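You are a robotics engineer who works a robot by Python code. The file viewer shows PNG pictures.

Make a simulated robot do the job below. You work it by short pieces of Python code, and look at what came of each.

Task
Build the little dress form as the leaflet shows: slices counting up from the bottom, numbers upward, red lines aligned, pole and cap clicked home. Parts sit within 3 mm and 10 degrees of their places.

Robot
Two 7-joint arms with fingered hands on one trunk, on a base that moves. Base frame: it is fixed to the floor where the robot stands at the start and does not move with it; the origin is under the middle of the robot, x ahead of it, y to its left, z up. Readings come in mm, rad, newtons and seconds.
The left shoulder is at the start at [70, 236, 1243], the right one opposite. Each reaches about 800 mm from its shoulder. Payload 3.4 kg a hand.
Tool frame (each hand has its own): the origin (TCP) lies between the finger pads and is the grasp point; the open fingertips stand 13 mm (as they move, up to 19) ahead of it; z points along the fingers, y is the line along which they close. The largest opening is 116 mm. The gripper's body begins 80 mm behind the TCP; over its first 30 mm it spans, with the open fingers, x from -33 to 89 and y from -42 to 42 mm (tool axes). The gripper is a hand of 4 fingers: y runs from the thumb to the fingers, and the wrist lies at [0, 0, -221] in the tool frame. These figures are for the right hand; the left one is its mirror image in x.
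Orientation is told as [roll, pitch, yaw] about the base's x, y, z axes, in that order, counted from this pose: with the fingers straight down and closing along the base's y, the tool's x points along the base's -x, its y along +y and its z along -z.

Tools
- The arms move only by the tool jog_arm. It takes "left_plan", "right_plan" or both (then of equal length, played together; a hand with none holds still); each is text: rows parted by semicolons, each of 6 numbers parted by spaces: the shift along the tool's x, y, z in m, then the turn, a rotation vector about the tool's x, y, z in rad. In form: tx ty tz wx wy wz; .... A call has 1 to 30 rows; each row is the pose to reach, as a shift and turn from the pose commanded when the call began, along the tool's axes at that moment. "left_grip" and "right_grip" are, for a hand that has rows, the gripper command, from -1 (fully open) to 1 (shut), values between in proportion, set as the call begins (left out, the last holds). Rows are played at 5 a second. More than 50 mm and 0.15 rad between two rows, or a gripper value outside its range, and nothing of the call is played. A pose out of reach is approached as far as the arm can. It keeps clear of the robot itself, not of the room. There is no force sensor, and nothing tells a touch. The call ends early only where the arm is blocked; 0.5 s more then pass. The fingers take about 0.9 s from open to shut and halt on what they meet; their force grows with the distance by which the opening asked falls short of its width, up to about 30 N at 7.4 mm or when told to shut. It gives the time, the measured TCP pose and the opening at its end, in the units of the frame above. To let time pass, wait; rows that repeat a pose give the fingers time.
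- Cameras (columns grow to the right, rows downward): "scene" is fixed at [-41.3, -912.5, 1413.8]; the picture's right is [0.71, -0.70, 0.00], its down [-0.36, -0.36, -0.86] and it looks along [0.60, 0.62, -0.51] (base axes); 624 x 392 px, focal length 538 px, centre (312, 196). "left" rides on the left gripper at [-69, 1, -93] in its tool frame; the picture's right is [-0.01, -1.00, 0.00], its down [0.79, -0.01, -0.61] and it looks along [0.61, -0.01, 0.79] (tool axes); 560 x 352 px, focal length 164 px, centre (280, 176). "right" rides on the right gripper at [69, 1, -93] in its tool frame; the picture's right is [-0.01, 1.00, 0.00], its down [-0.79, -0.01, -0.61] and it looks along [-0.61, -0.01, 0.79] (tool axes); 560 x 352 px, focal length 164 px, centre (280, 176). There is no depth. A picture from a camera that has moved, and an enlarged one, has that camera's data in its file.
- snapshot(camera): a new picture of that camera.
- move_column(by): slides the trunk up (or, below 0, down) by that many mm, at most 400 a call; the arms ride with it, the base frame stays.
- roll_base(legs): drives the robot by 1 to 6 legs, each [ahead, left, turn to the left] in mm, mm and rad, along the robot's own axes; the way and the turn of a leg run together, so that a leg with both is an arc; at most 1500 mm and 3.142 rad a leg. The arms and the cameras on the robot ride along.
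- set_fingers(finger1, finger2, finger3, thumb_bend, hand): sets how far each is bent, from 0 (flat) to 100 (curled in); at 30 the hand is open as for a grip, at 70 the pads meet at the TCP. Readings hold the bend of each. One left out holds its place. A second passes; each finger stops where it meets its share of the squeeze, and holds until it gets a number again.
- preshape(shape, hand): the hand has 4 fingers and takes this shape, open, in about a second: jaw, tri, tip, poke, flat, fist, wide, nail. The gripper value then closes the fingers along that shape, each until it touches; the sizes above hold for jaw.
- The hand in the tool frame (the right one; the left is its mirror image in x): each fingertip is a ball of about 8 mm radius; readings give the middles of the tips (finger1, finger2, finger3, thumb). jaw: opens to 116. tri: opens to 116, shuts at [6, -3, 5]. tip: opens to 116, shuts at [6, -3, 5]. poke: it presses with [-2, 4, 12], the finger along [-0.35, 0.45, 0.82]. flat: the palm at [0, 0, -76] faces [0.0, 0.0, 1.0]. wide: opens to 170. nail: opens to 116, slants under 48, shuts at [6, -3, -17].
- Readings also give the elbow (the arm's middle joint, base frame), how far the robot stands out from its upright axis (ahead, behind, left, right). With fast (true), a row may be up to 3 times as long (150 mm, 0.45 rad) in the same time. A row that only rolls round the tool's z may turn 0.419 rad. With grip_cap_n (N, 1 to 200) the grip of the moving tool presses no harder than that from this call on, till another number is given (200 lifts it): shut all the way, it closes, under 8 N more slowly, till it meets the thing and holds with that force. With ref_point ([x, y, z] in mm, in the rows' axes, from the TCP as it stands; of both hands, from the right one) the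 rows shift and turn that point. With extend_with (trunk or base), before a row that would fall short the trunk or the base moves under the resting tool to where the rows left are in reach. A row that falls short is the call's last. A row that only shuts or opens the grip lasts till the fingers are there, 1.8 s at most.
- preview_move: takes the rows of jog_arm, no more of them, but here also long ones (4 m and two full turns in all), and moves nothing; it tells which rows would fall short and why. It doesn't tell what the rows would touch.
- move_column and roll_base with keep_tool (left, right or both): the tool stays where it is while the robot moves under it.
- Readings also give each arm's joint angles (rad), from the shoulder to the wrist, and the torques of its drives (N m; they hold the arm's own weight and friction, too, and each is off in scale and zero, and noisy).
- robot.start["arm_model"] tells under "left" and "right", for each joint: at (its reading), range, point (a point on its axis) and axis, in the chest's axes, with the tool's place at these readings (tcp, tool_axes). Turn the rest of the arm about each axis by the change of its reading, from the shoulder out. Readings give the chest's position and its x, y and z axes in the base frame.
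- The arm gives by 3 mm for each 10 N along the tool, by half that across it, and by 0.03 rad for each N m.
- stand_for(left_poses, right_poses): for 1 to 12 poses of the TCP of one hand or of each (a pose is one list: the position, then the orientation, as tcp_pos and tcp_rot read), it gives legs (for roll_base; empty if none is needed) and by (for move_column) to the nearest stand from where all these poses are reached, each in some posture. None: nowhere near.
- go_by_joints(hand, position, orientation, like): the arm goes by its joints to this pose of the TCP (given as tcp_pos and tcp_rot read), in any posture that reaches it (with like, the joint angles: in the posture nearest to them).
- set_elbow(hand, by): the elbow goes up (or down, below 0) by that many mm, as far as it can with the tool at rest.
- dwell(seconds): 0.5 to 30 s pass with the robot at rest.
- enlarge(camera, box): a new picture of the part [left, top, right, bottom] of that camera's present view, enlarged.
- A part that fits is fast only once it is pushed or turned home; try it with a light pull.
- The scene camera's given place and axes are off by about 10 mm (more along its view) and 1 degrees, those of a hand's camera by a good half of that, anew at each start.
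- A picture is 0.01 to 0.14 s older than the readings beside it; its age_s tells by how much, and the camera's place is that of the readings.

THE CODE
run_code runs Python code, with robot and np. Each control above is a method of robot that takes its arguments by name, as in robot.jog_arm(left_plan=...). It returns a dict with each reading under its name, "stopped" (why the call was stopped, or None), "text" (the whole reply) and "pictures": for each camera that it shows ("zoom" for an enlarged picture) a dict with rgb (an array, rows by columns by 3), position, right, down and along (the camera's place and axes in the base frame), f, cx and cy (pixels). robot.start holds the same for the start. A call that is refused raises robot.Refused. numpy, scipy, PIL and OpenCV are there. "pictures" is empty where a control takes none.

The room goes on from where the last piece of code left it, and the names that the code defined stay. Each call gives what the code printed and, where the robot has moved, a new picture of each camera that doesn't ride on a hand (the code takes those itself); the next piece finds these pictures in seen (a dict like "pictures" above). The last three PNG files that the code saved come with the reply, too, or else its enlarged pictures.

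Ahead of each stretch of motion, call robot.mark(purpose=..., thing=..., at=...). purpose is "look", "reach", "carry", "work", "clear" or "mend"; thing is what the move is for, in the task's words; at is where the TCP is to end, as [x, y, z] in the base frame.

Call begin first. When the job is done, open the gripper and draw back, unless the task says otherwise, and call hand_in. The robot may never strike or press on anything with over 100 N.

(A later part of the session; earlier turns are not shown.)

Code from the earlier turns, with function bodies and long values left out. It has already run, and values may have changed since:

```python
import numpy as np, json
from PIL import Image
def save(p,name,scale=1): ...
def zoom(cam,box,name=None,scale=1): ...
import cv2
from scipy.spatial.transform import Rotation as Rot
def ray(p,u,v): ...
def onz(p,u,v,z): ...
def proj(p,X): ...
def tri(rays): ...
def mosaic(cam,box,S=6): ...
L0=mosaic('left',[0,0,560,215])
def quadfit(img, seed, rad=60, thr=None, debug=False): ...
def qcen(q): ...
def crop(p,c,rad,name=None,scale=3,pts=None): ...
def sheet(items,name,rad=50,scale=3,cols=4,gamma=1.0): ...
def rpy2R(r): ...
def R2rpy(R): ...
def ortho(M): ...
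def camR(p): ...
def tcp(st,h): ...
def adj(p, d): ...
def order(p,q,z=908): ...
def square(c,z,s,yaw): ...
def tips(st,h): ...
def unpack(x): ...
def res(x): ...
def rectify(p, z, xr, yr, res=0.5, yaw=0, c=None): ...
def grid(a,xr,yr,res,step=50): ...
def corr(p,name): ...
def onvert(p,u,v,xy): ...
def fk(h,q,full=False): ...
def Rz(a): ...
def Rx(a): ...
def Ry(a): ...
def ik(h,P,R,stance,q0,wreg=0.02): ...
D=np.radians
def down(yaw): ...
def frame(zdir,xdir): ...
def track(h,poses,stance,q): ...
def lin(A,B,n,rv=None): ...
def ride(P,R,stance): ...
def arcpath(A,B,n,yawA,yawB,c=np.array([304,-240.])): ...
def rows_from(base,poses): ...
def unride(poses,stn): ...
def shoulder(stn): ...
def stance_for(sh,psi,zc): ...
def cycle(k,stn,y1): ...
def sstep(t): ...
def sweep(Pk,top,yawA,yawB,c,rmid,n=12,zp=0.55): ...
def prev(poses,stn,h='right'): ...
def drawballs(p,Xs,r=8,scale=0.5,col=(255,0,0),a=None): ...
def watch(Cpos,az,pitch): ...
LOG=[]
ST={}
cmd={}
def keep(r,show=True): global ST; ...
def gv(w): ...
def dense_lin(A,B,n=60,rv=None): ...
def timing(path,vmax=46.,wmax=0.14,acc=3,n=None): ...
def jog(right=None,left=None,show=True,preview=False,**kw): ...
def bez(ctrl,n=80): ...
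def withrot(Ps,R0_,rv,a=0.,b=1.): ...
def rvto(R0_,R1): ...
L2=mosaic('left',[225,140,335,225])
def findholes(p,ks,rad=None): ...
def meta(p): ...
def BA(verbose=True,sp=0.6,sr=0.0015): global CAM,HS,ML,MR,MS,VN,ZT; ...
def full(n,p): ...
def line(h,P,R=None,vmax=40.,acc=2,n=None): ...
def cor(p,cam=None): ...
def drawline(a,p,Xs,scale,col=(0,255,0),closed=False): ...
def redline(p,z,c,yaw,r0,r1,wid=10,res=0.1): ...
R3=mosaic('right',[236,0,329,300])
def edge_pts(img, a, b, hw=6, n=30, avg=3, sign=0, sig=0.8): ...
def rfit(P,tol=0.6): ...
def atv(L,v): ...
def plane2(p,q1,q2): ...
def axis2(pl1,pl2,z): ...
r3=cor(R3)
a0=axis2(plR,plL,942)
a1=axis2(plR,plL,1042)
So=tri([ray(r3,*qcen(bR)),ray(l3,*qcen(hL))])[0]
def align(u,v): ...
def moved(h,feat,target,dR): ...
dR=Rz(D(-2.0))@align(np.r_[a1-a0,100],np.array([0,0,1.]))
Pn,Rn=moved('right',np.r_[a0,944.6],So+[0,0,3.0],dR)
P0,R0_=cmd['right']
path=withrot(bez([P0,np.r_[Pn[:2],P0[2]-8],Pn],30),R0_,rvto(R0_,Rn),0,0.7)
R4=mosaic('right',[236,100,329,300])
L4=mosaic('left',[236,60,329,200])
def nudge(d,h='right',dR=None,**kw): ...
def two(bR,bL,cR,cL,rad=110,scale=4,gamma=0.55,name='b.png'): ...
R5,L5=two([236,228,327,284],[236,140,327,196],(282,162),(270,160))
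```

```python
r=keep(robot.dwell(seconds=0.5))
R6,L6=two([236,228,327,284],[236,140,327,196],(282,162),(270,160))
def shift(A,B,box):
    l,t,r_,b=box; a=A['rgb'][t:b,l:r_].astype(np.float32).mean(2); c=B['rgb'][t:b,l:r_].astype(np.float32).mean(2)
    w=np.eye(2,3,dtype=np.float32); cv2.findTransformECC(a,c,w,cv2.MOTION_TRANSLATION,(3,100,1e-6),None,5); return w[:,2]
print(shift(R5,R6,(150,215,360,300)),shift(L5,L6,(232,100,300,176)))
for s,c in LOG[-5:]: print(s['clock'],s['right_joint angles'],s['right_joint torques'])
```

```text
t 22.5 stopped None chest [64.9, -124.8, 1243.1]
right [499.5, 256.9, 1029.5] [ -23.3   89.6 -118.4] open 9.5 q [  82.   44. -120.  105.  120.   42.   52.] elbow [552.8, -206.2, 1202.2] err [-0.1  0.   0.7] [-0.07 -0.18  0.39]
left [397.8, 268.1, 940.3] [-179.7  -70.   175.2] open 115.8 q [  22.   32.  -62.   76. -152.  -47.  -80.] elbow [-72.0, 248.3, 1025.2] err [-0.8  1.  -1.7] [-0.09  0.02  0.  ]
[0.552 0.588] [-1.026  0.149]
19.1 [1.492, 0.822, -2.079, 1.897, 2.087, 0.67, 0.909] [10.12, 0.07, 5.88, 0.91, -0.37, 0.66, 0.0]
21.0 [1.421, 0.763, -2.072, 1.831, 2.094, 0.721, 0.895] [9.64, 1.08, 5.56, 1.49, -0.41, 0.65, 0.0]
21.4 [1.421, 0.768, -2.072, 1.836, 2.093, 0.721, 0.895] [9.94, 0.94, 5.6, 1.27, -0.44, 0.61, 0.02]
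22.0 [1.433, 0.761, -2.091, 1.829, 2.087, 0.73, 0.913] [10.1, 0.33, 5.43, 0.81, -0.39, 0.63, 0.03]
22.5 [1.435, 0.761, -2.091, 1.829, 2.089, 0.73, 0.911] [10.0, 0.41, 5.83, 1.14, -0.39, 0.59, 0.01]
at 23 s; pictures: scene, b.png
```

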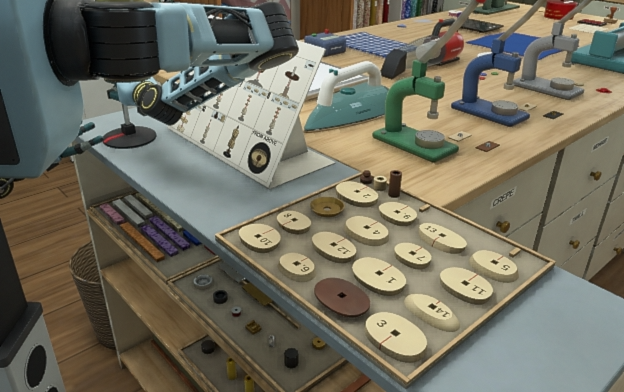

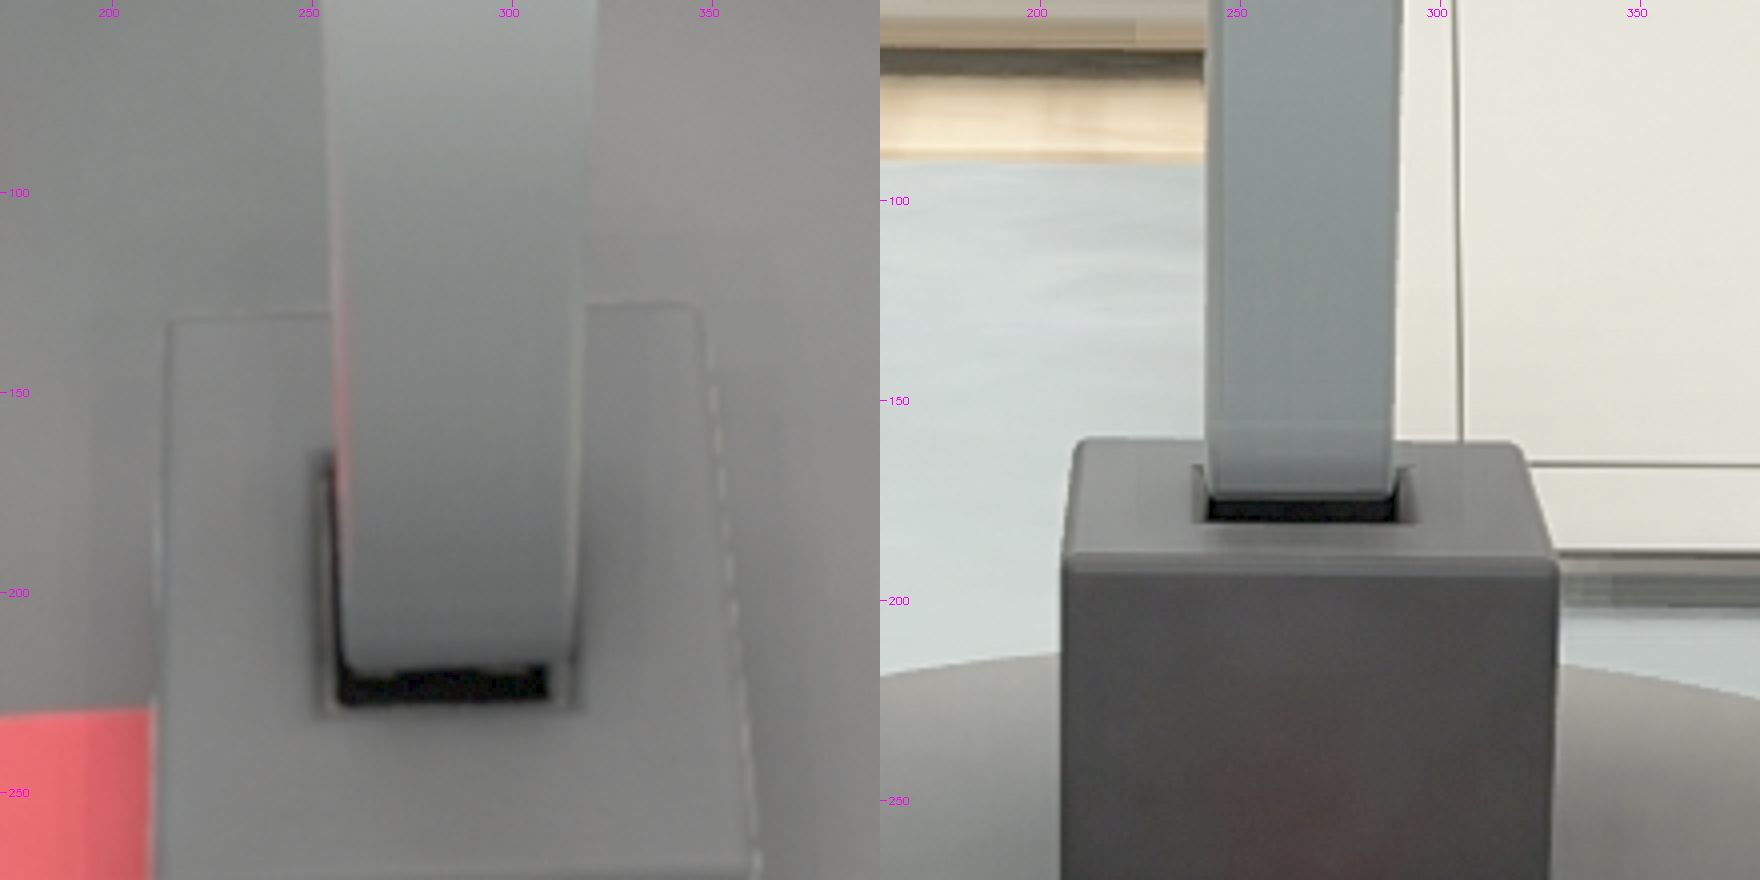

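```python
P,R=cmd['right']
robot.mark(purpose='carry',thing='pole',at=[499,257,1024])
r=jog([(P+[-0.85,0.0,-0.5],R),(P+[-0.85,0.0,-1.8],R),(P+[-0.85,0.0,-3.4],R),(P+[-0.85,0.0,-5],R)])
R7,L7=two([236,228,327,284],[236,140,327,196],(282,162),(270,160))
print(r['right_joint angles'],r['right_joint torques'],r['right_fingertips'])
```

```text
t 23.7 stopped None chest [64.8, -124.7, 1243.1]
right [499.0, 255.7, 1023.0] [ -33.6   89.6 -129. ] open 9.6 q [  81.   43. -120.  104.  118.   42.   53.] elbow [548.9, -210.1, 1193.8] err [ 0.3 -1.2 -0.8] [-0.03 -0.11  0.1 ]
left [397.8, 268.3, 940.2] [-179.6  -70.   175.2] open 115.8 q [  22.   32.  -62.   76. -152.  -47.  -80.] elbow [-72.0, 248.3, 1025.2] err [-0.8  1.2 -1.8] [-0.13  0.03  0.11]
[1.417, 0.757, -2.091, 1.815, 2.068, 0.735, 0.927] [9.43, 1.26, 5.41, 1.12, -0.4, 0.67, -0.09] [[19.7, 9.7, 4.4], [-20.0, 9.5, 2.7], [-19.0, -8.8, 3.0], [19.1, -8.8, 2.8]]
at 24 s; pictures: scene, b.png
```

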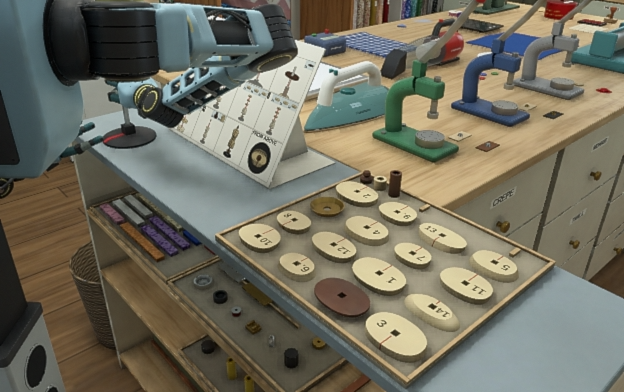

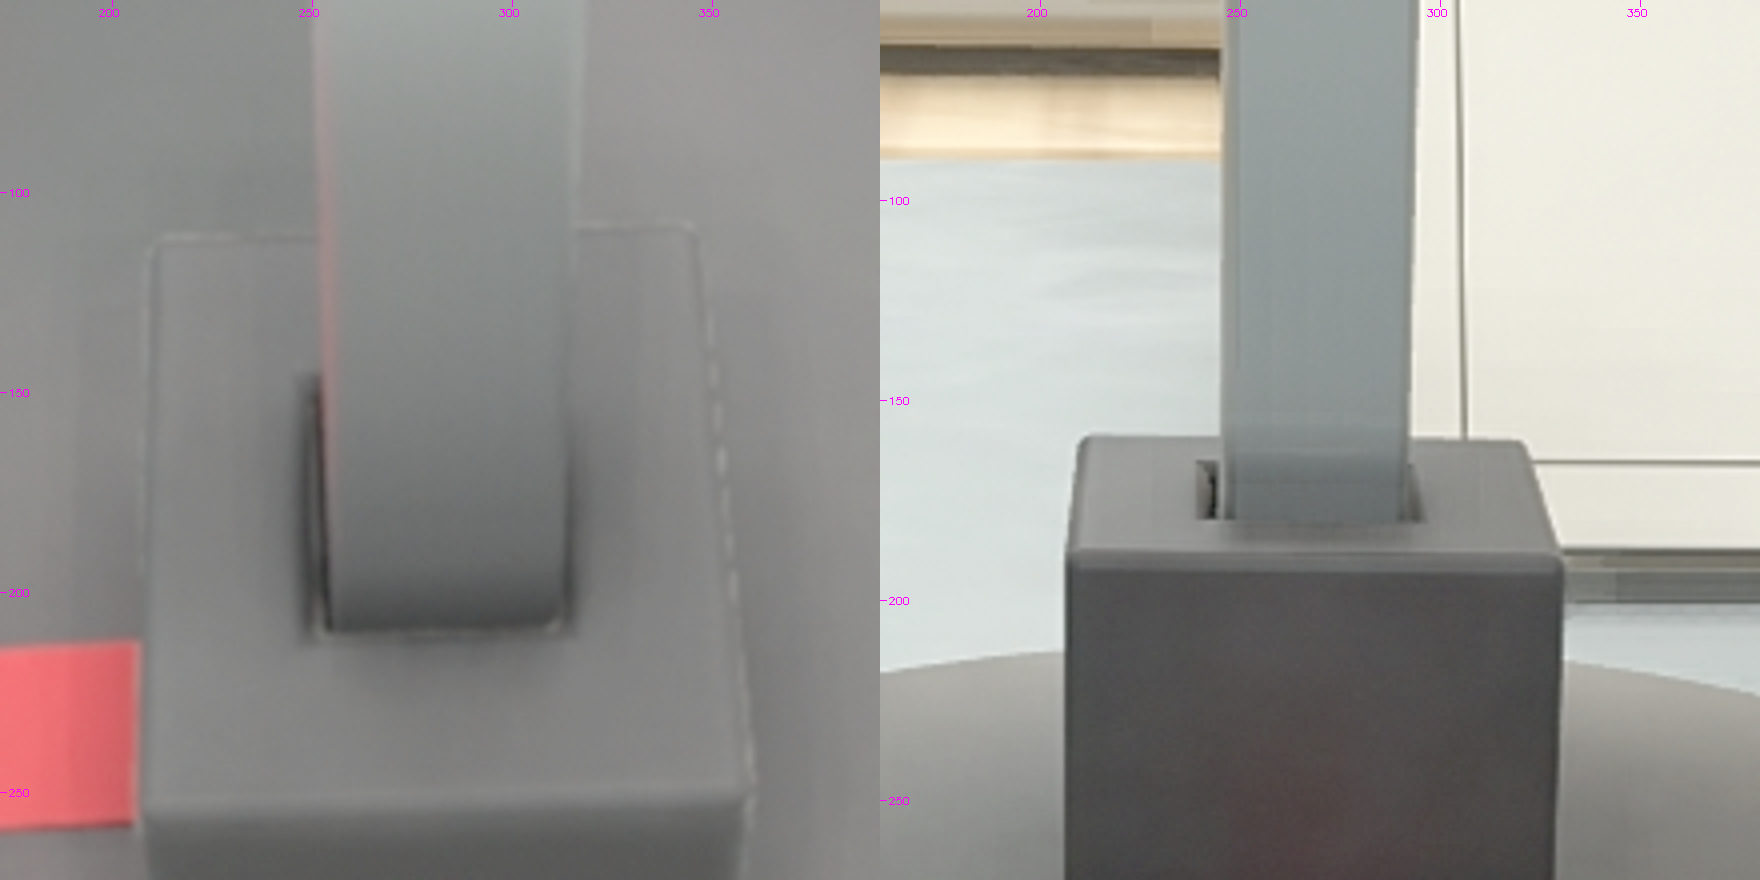

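```python
P,R=cmd['right']
robot.mark(purpose='work',thing='pole',at=[498,257,1010])
r=jog([(P+[-0.7,0.6,-1.5],R),(P+[-0.7,0.6,-5],R),(P+[-0.7,0.6,-9],R),(P+[-0.7,0.6,-12.5],R),(P+[-0.7,0.6,-14],R)])
R8,L8=two([236,215,327,271],[236,140,327,196],(282,162),(270,160))
print(r['right_joint angles'],r['right_joint torques'],r['right_fingertips'])
```

```text
t 25.0 stopped None chest [64.9, -124.8, 1243.1]
right [497.1, 256.7, 1009.9] [ -26.    89.5 -121.2] open 9.6 q [  79.   42. -120.  102.  117.   43.   54.] elbow [548.0, -199.4, 1187.3] err [-0.9 -0.8  0.1] [-0.11 -0.13  0.22]
left [397.7, 268.2, 940.2] [-179.7  -70.   175.2] open 115.8 q [  22.   32.  -62.   76. -152.  -47.  -80.] elbow [-72.0, 248.3, 1025.2] err [-0.9  1.1 -1.8] [-0.09  0.02  0.  ]
[1.381, 0.737, -2.089, 1.78, 2.035, 0.75, 0.944] [9.51, 0.04, 5.75, 0.96, -0.3, 0.64, -0.05] [[19.7, 9.7, 4.4], [-20.0, 9.5, 2.7], [-19.0, -8.8, 3.0], [19.1, -8.8, 2.8]]
at 25 s; pictures: scene, b.png
```

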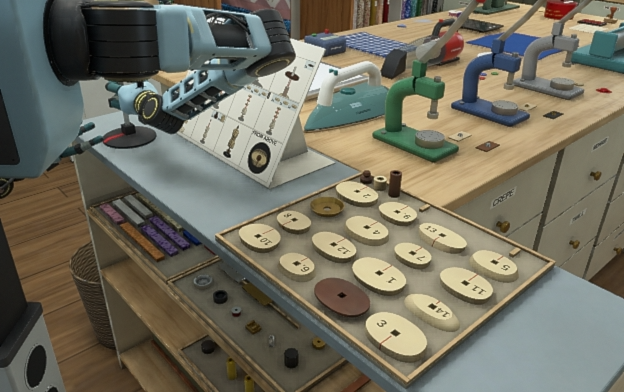

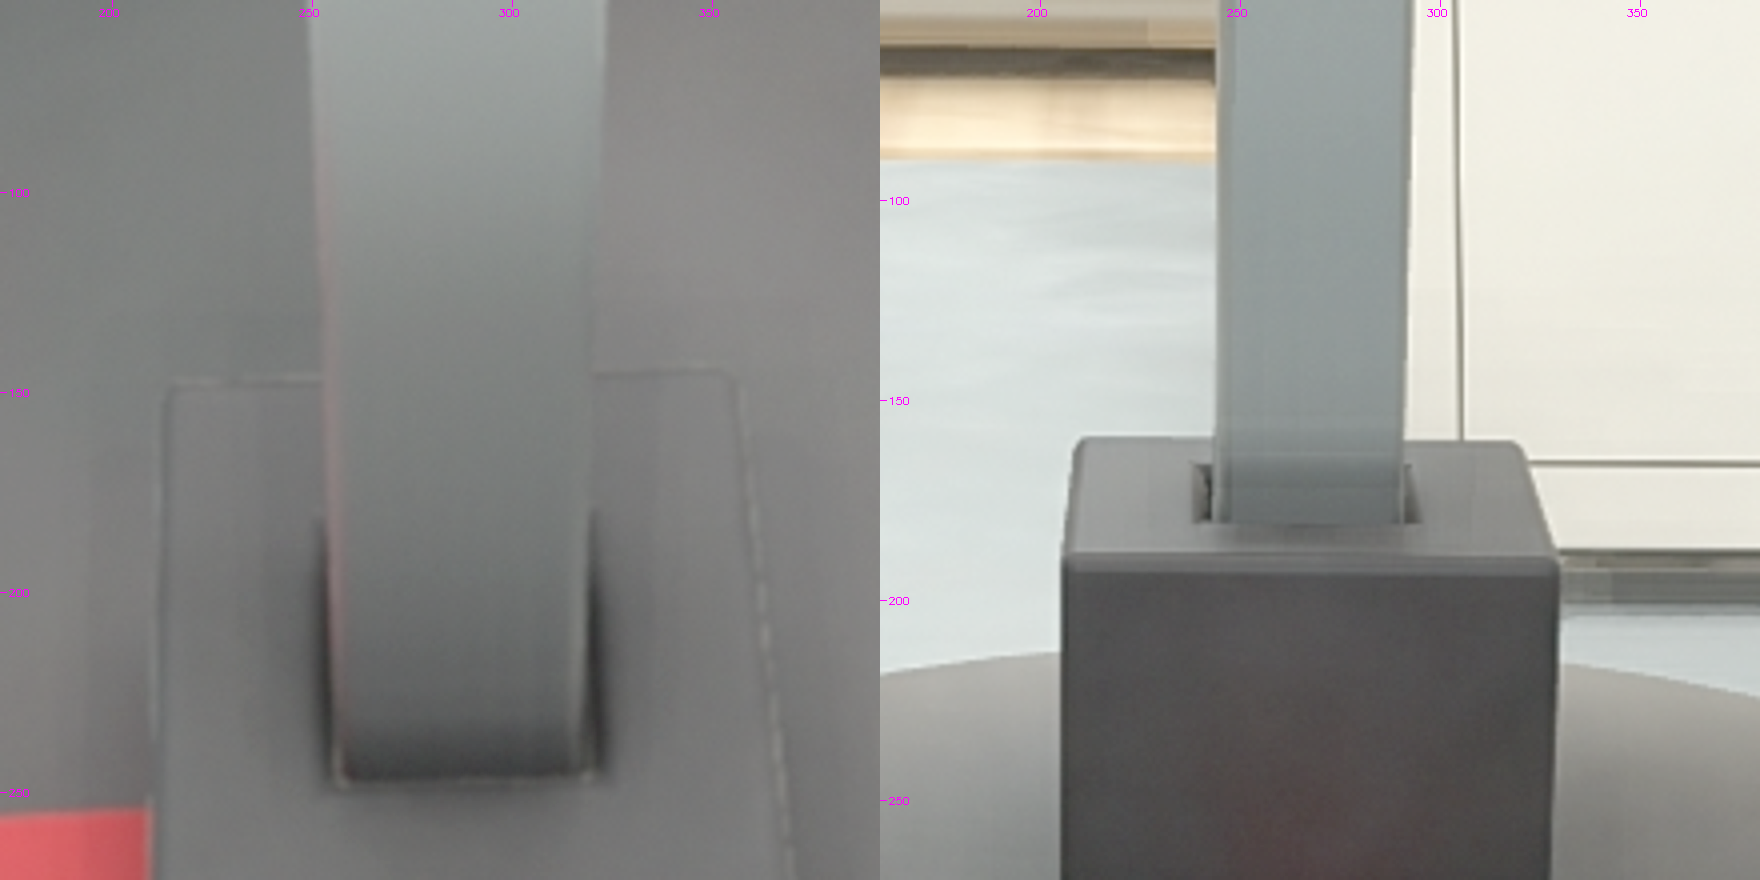

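```python
def force(st,ref,h='right'):
    q=np.array(st[h+'_joint angles']); P,Rt,pt,ax=fk(h,q,True); Cx=np.array(st['chest axes'],float).T
    J=np.array([np.cross(ax[i],(P-pt[i])/1000) for i in range(7)]); dt=np.array(st[h+'_joint torques'])-np.array(ref[h+'_joint torques'])
    w=1/np.array([.5,.5,.3,.3,.08,.08,.08]); F=np.linalg.lstsq(J*w[:,None],dt*w,rcond=None)[0]
    return Cx@F   # force the hand exerts
ref=dict(ST); P,R=cmd['right']
r=jog([(P+[0,0,-2],R),(P+[0,0,-4],R),(P+[0,0,-6],R)])
print(r['right_joint torques'],r['right_fingertips'],force(ST,ref))
L9=zoom('left',[230,60,370,148],'a.png',2)
```

```text
t 25.9 stopped None chest [65.9, -126.1, 1244.0]
right [499.7, 255.7, 1005.8] [ -49.2   89.8 -144.6] open 9.6 q [  78.   42. -120.  101.  116.   43.   55.] elbow [549.2, -202.6, 1184.1] err [ 1.7 -1.8  2. ] [ 0.23 -0.26  0.1 ]
left [396.5, 266.9, 941.9] [-179.7  -70.   175.4] open 115.8 q [  22.   32.  -62.   76. -152.  -47.  -80.] elbow [-69.6, 251.3, 1019.2] err [-2.1 -0.2 -0.1] [-0.09  0.02  0.23]
[6.44, 0.24, 2.74, 0.52, 0.13, -0.35, 0.04] [[19.7, 9.7, 4.4], [-20.0, 9.5, 2.7], [-19.0, -8.8, 3.0], [19.1, -8.8, 2.8]] [-0.225 -1.29  -5.477]
at 26 s; pictures: scene, a.png
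```

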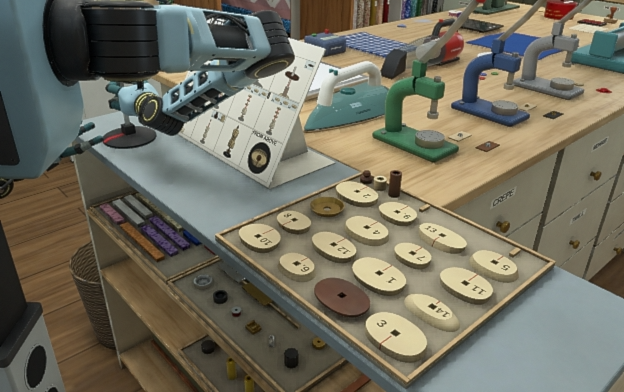

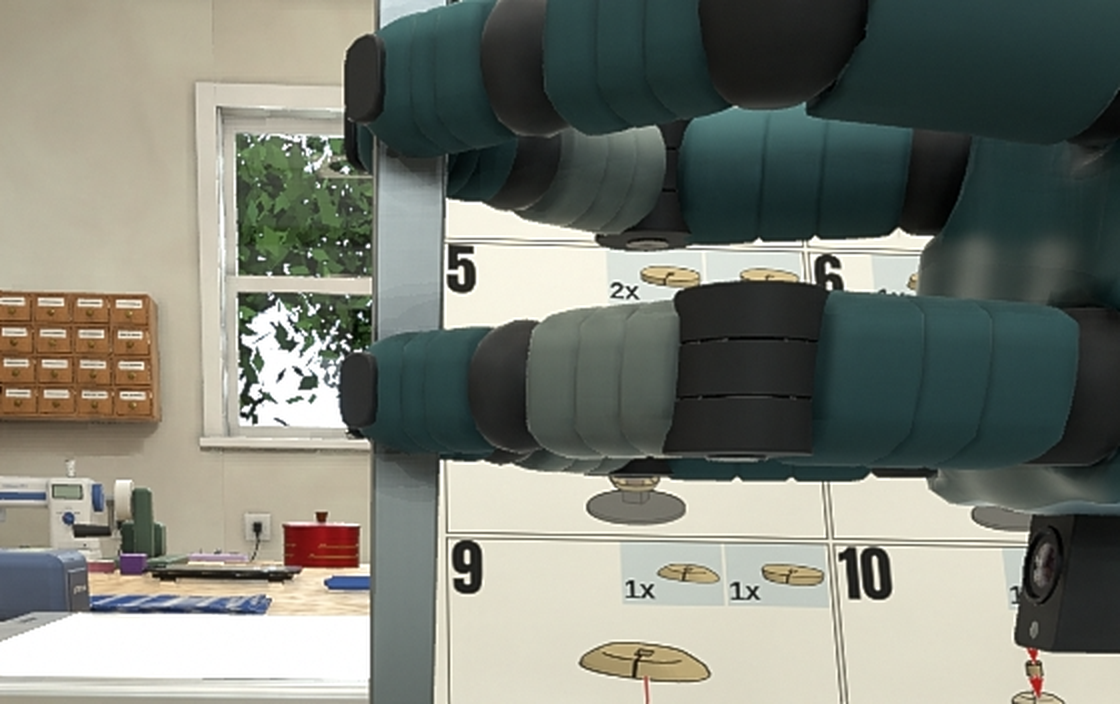

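```python
P,R=cmd['right']
r=jog([(P+[0,0,-1.5],R),(P+[0,0,-3],R)])
print(r['right_joint torques'],r['right_fingertips'],force(ST,ref))
L10=zoom('left',[230,60,370,148],'a.png',2)
print(shift(L9,L10,(165,160,260,235)),shift(L9,L10,(340,140,500,235)),shift(L9,L10,(0,140,90,220)))
```

```text
t 26.7 stopped None chest [65.5, -127.4, 1242.9]
right [499.7, 255.8, 1005.5] [-148.5   90.   116. ] open 9.3 q [  78.   42. -120.  101.  116.   43.   55.] elbow [548.5, -197.8, 1183.9] err [ 1.7 -1.7  4.7] [ 0.31 -0.4  -0.02]
left [396.5, 266.5, 942.1] [-179.9  -70.   175.4] open 115.8 q [  22.   32.  -62.   76. -152.  -47.  -80.] elbow [-69.6, 251.3, 1019.2] err [-2.1 -0.6  0.1] [-0.05  0.02  0.18]
[4.58, -0.5, 1.04, 1.02, 0.27, -1.06, 0.01] [[19.7, 9.7, 4.4], [-20.0, 9.5, 2.7], [-19.0, -8.8, 3.0], [19.1, -8.8, 2.8]] [-1.556 -1.642 -8.598]
[-0.501  0.791] [-0.115  1.967] [-0.086  0.005]
at 27 s; pictures: scene, a.png
```

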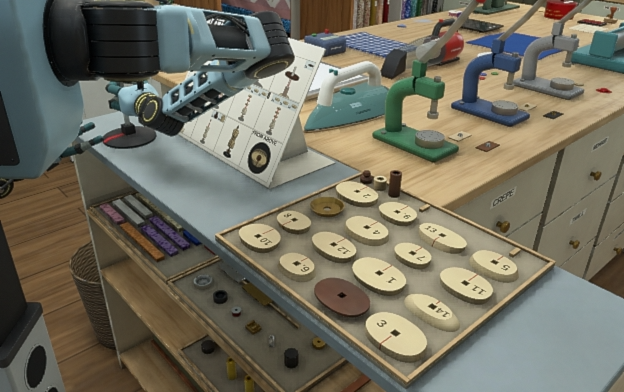

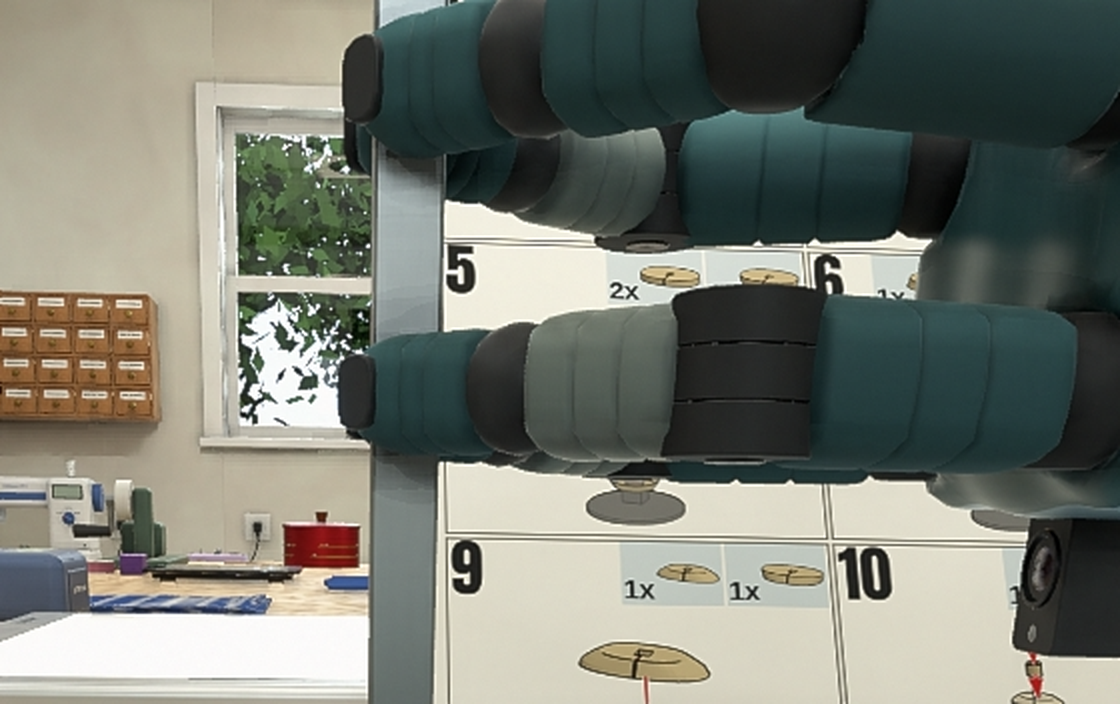

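```python
P,R=cmd['right']
r=jog([(P+[0,0,-2],R),(P+[0,0,-4],R),(P+[0,0,-6],R)])
print(r['right_joint torques'],r['right_fingertips'],force(ST,ref))
L11=zoom('left',[230,60,370,148],'a.png',2)
print(shift(L10,L11,(165,160,260,235)),shift(L10,L11,(340,140,500,235)),shift(L10,L11,(0,140,90,220)))
```

```text
t 27.6 stopped None chest [63.6, -128.2, 1242.1]
right [498.2, 256.8, 1006.3] [173.9  89.4  78.6] open 9.9 q [  78.   41. -119.  100.  114.   44.   56.] elbow [548.5, -203.3, 1178.7] err [ 0.2 -0.7 11.5] [ 0.87 -0.5   0.22]
left [396.4, 267.4, 942.4] [-179.9  -69.9  175.4] open 115.8 q [  22.   32.  -63.   76. -152.  -47.  -80.] elbow [-71.2, 245.8, 1017.5] err [-2.2  0.3  0.4] [-0.06 -0.09  0.18]
[-0.74, 0.72, -4.26, -0.9, 1.64, -2.56, -0.03] [[19.7, 9.7, 4.4], [-20.0, 9.5, 2.7], [-19.0, -8.8, 3.0], [19.4, -9.1, 1.9]] [  1.447  -2.609 -19.259]
[-1.57   5.326] [-4.721  8.952] [0.145 1.109]
at 28 s; pictures: scene, a.png
```

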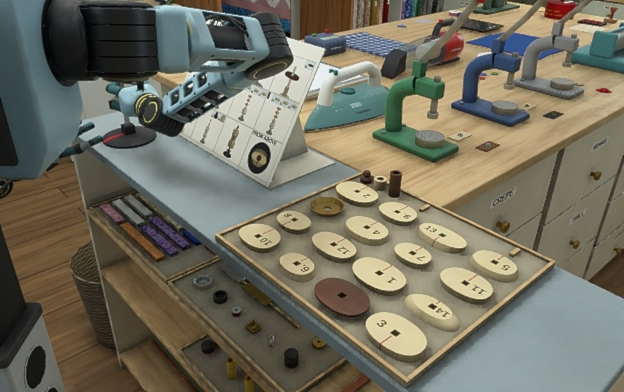

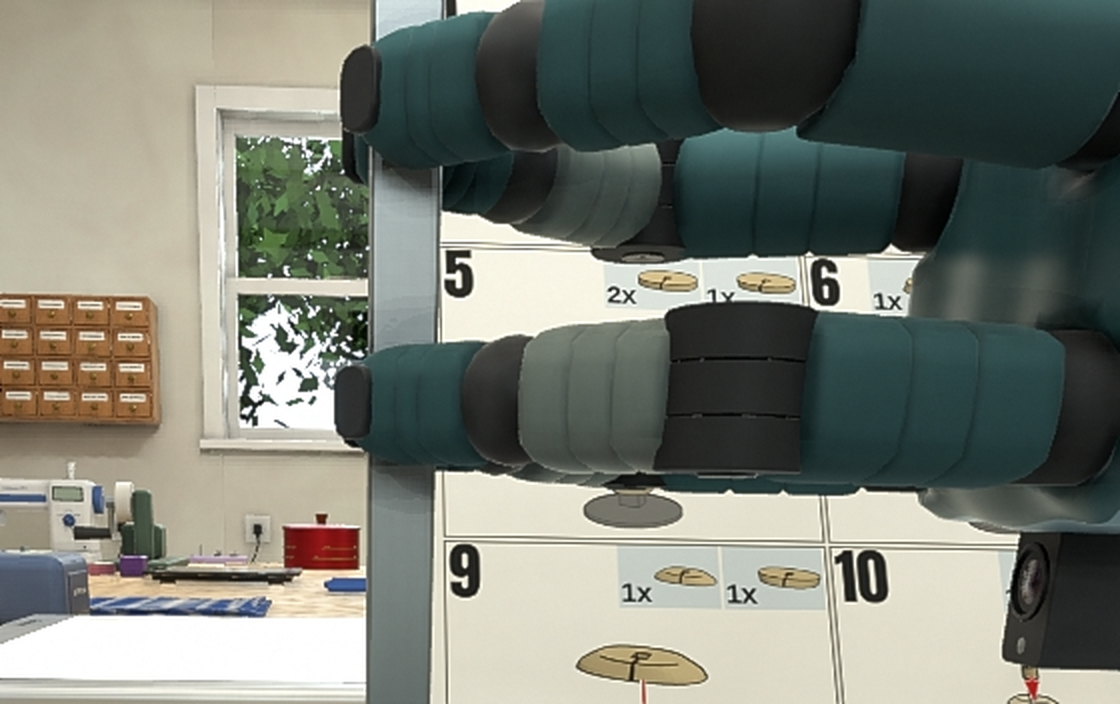

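```python
P,R=cmd['right']
r=jog([(P+[0,0,-2.5],R),(P+[0,0,-5],R)])
print(r['right_joint torques'],r['right_fingertips'],force(ST,ref))
L12=zoom('left',[230,60,370,148],'a.png',2)
print(shift(L11,L12,(165,165,260,240)),shift(L11,L12,(340,150,500,240)),shift(L11,L12,(0,140,90,220)))
Lb0=mosaic('left',[225,150,335,225])
```

```text
t 28.2 stopped None chest [62.7, -128.0, 1243.1]
right [498.0, 256.9, 1005.9] [162.4  89.3  66.7] open 10.2 q [  77.   41. -119.   99.  114.   44.   56.] elbow [546.9, -200.5, 1181.7] err [-0.  -0.6 16.1] [ 0.94 -0.66 -0.19]
left [394.7, 265.2, 941.7] [179.9 -69.8 175.7] open 115.8 q [  22.   32.  -63.   76. -152.  -47.  -80.] elbow [-71.2, 245.8, 1017.5] err [-3.9 -1.9 -0.3] [ 0.04 -0.16  0.19]
[-5.03, 0.26, -8.41, -0.29, 2.08, -3.92, 0.01] [[19.7, 9.7, 4.4], [-20.0, 9.5, 2.7], [-19.0, -8.8, 3.0], [18.3, -7.9, 2.4]] [ -0.406  -5.98  -25.968]
[-2.343  3.706] [-3.767  5.734] [-0.128  0.734]
at 28 s; pictures: scene, a.png
```

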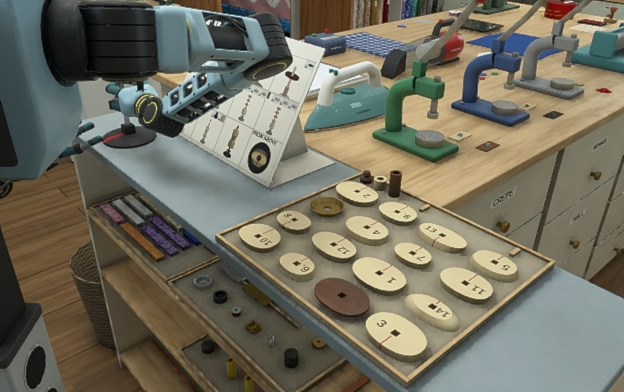

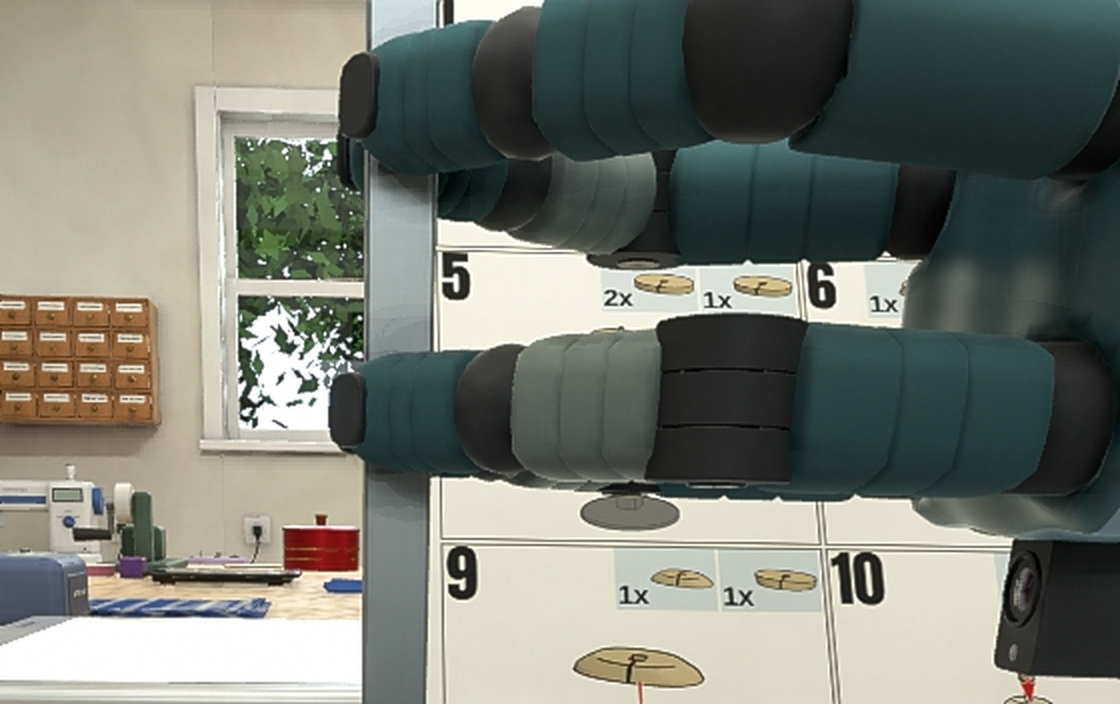

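```python
P,R=cmd['right']; print(P)
robot.mark(purpose='work',thing='pole',at=[498,257,1011])
r=jog([(np.r_[P[:2],z_],R) for z_ in (995,1001,1005.5,1008.5,1011)])
print(r['right_joint torques'],r['right_fingertips'],force(ST,ref))
Lb1=mosaic('left',[225,150,335,225])
Image.fromarray(np.vstack([np.hstack([Lb0['rgb'],Lb1['rgb']]),np.hstack([L2['rgb'][60:],L2['rgb'][60:]])])).save('a.png')
```

```text
[498.039 257.469 989.839]
t 29.7 stopped None chest [66.2, -125.0, 1243.6]
right [498.4, 254.7, 1011.9] [ -39.1   89.7 -134.4] open 10.2 q [  80.   42. -120.  102.  117.   43.   54.] elbow [547.9, -205.1, 1189.7] err [ 0.4 -2.8  0.9] [ 0.08 -0.16  0.16]
left [398.1, 267.6, 940.3] [-179.7  -70.   175.2] open 115.8 q [  22.   32.  -62.   76. -152.  -47.  -80.] elbow [-73.5, 248.4, 1019.4] err [-0.5  0.5 -1.7] [-0.11  0.02  0.11]
[9.12, 0.25, 5.56, 0.87, -0.36, 0.51, 0.02] [[19.7, 9.7, 4.4], [-20.0, 9.5, 2.7], [-19.0, -8.8, 3.0], [18.8, -9.3, 1.9]] [-0.299 -0.246 -0.379]
at 30 s; pictures: scene, a.png
```

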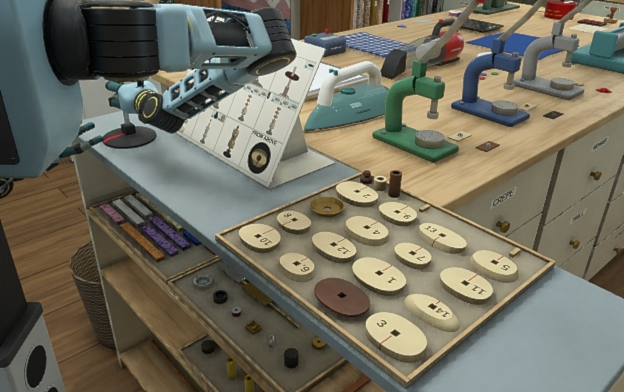

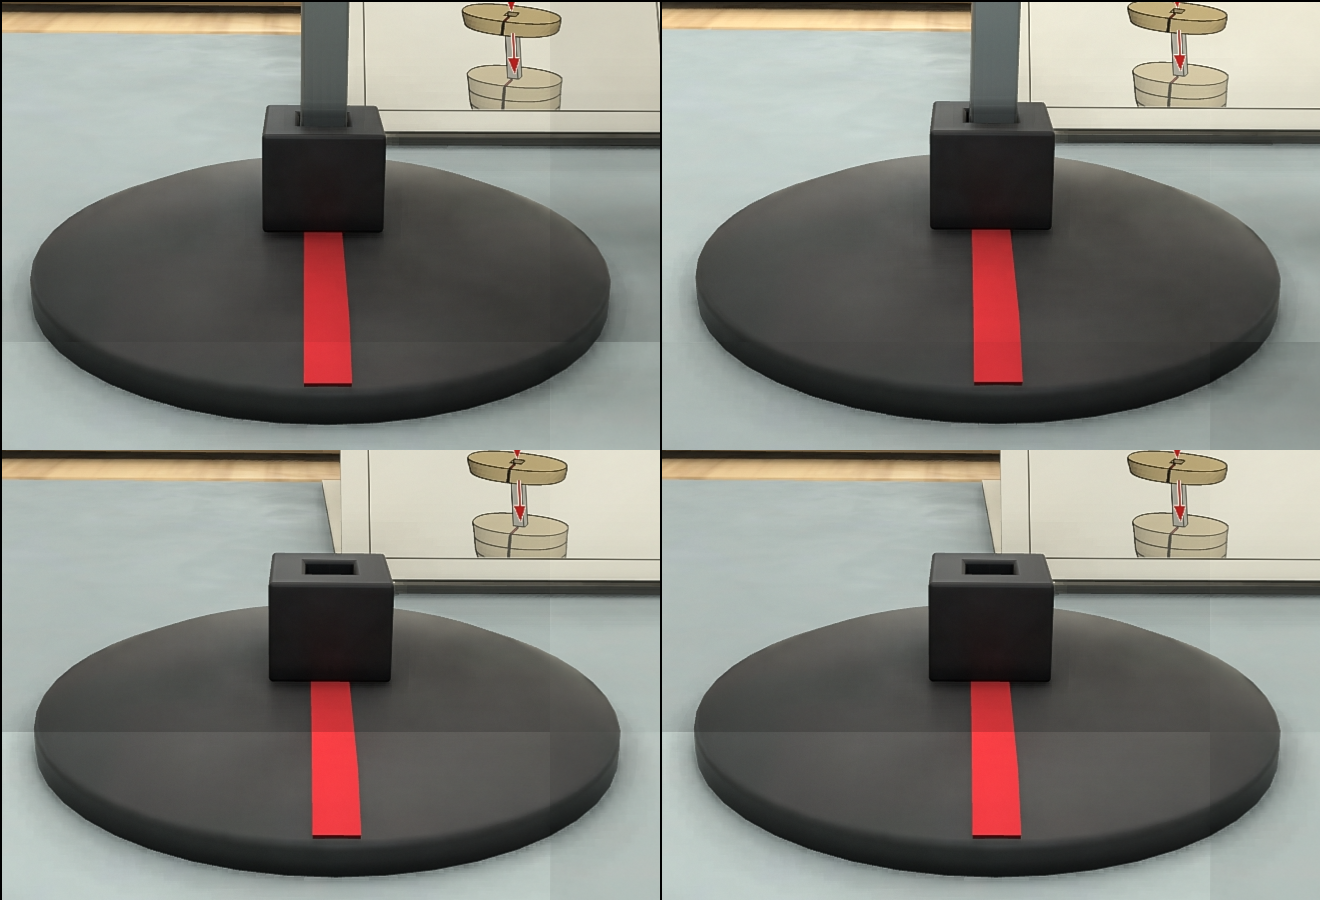

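```python
a=crop(R3,(282,1615),45,scale=8); a=(255*np.clip(a/90.,0,1)**0.6).astype(np.uint8)
b=crop(L0,(680,135),45,scale=8); b=(255*np.clip(b/90.,0,1)**0.6).astype(np.uint8)
Image.fromarray(np.hstack([a,b])).save('a.png')
for dep in (0,16,18,20,22,24): print(dep,(proj(r3,So+[0.3,5.4,-dep])-[237,1570])*8,(proj(r3,So+[-0.3,-5.4,-dep])-[237,1570])*8)
R13=mosaic('right',[236,0,329,280]); L13=mosaic('left',[236,0,329,200])
Image.fromarray(np.hstack([(255*(R13['rgb'][480:1680]/255.)**0.7).astype(np.uint8),L13['rgb']])).save('b.png')
```

```text
0 [359.34  120.482] [365.45  576.237]
16 [357.154 407.143] [362.88  853.587]
18 [356.894 441.152] [362.575 886.416]
20 [356.638 474.779] [362.275 918.861]
22 [356.384 508.029] [361.978 950.927]
24 [356.133 540.91 ] [361.684 982.622]
at 30 s; pictures: a.png, b.png
```

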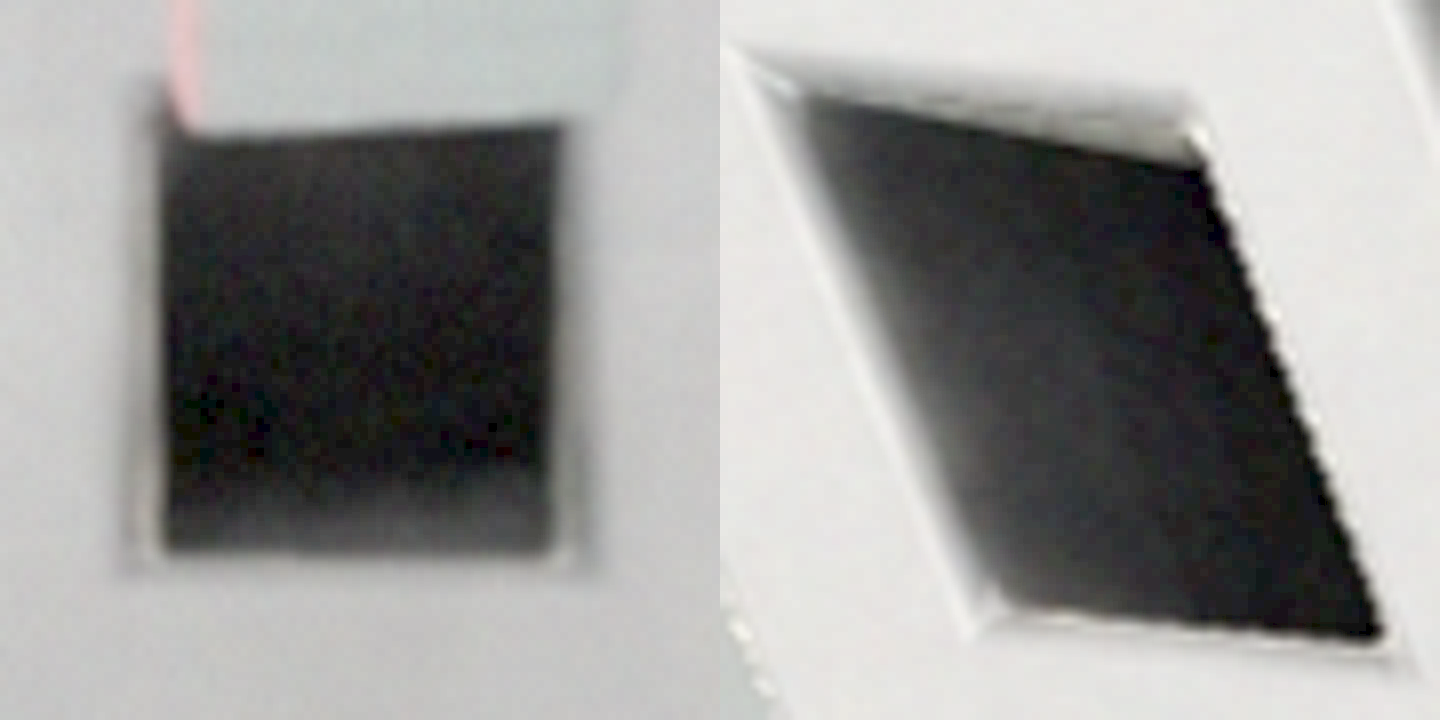

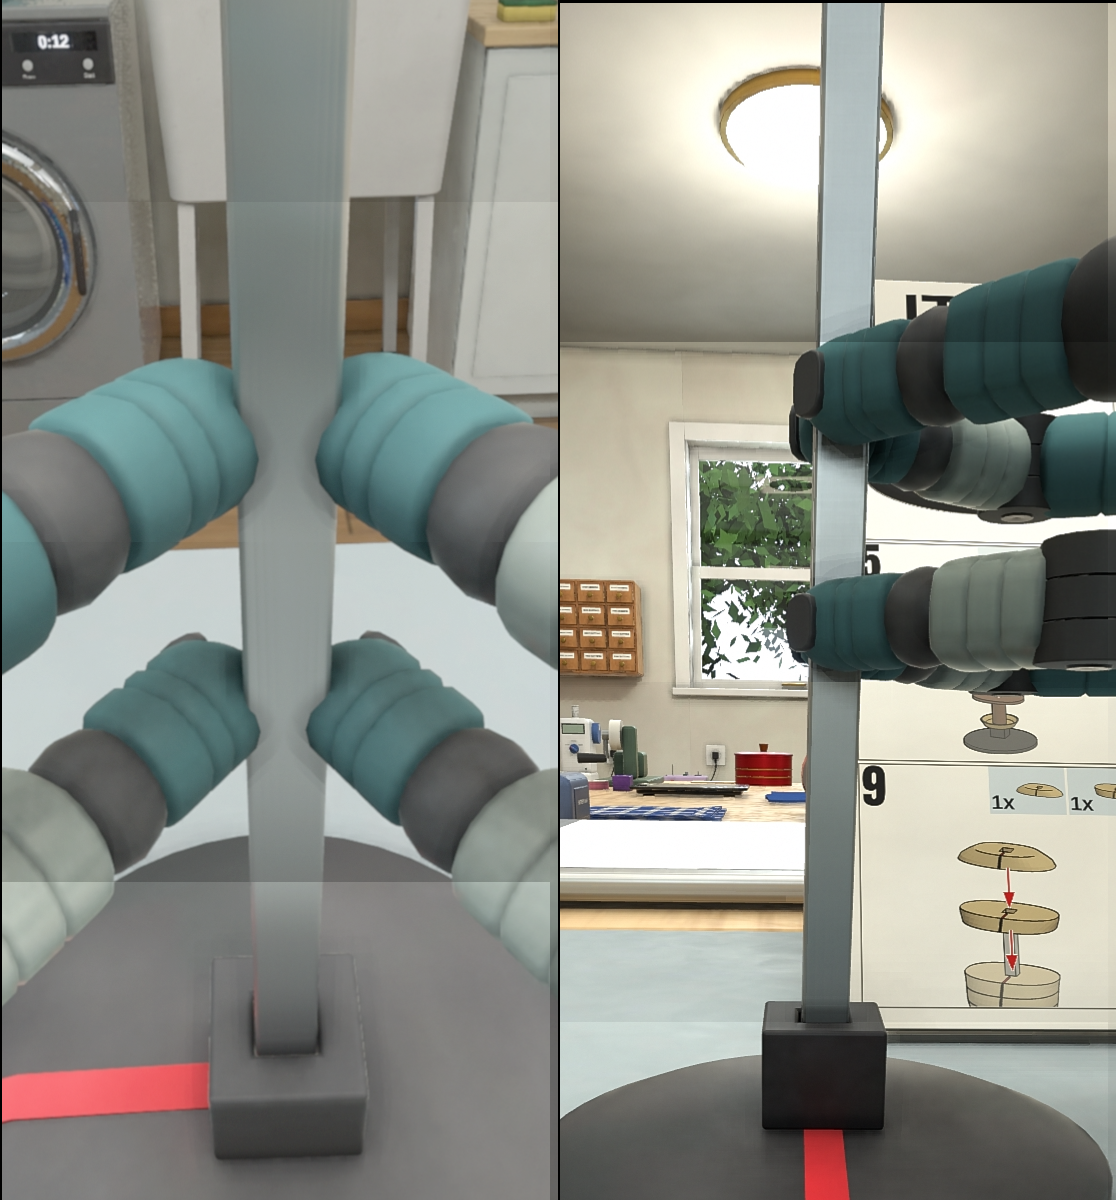

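```python
P,R=cmd['right']
robot.mark(purpose='work',thing='pole',at=[498,258,1030])
r=jog([(np.array([498.0,257.7,z_]),R) for z_ in (1015,1023,1029,1030.5)])
R14,L14=two([236,228,327,284],[236,140,327,196],(282,162),(270,160))
print(force(ST,ref))
```

```text
t 30.9 stopped None chest [66.1, -124.9, 1243.6]
right [496.9, 256.5, 1030.3] [ -30.7   89.5 -126. ] open 10.2 q [  82.   44. -119.  105.  120.   42.   51.] elbow [551.6, -209.9, 1200.0] err [-1.1 -1.2 -0.2] [-0.09 -0.09  0.22]
left [398.1, 267.6, 940.1] [-179.7  -70.   175.2] open 115.8 q [  22.   32.  -62.   76. -152.  -47.  -80.] elbow [-73.5, 248.4, 1019.4] err [-0.5  0.5 -1.9] [-0.11  0.02  0.11]
[-0.491 -0.127  0.307]
at 31 s; pictures: scene, b.png
```

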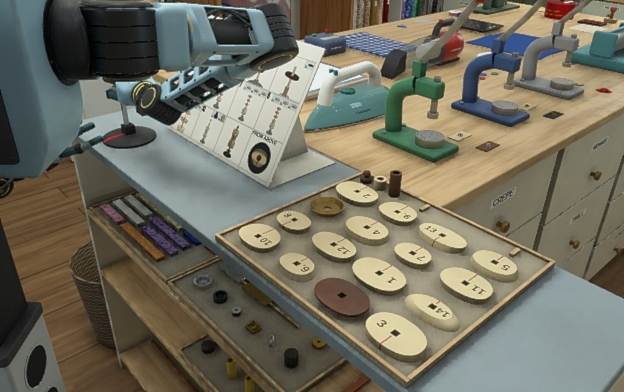

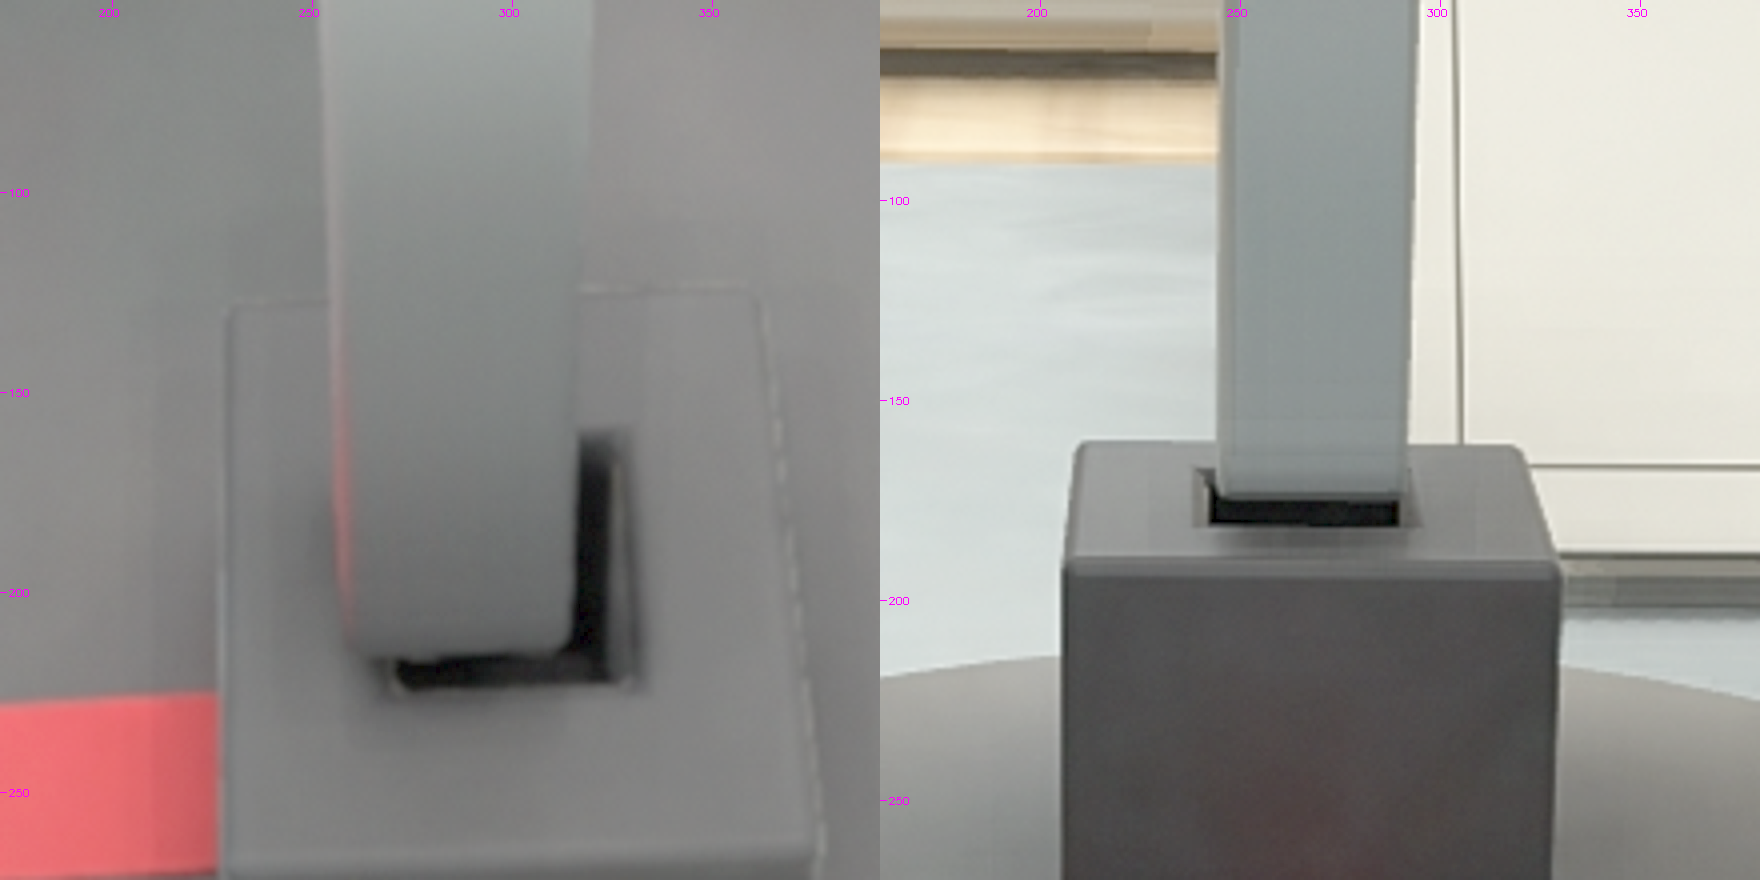

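```python
P,R=cmd['right']
r=jog([(np.array([499.2,258.0,1030.2]),R),(np.array([499.2,258.0,1028.8]),R),(np.array([499.1,258.0,1027]),R),(np.array([499.0,258.0,1024.5]),R)])
R14,L14=two([236,228,327,284],[236,140,327,196],(282,162),(270,160))
print(force(ST,ref))
```

```text
t 32.1 stopped None chest [66.3, -125.0, 1243.6]
right [498.7, 258.2, 1025.7] [ -31.9   89.4 -127.5] open 10.2 q [  81.   43. -119.  104.  119.   42.   52.] elbow [552.1, -206.3, 1196.0] err [-0.3  0.2  1.2] [-0.17 -0.02 -0.07]
left [398.3, 267.6, 940.0] [-179.7  -70.   175.2] open 115.8 q [  22.   32.  -62.   76. -152.  -47.  -80.] elbow [-73.5, 249.3, 1019.7] err [-0.3  0.5 -2. ] [-0.11  0.02  0.11]
[-0.299 -0.256 -0.081]
at 32 s; pictures: scene, b.png
```

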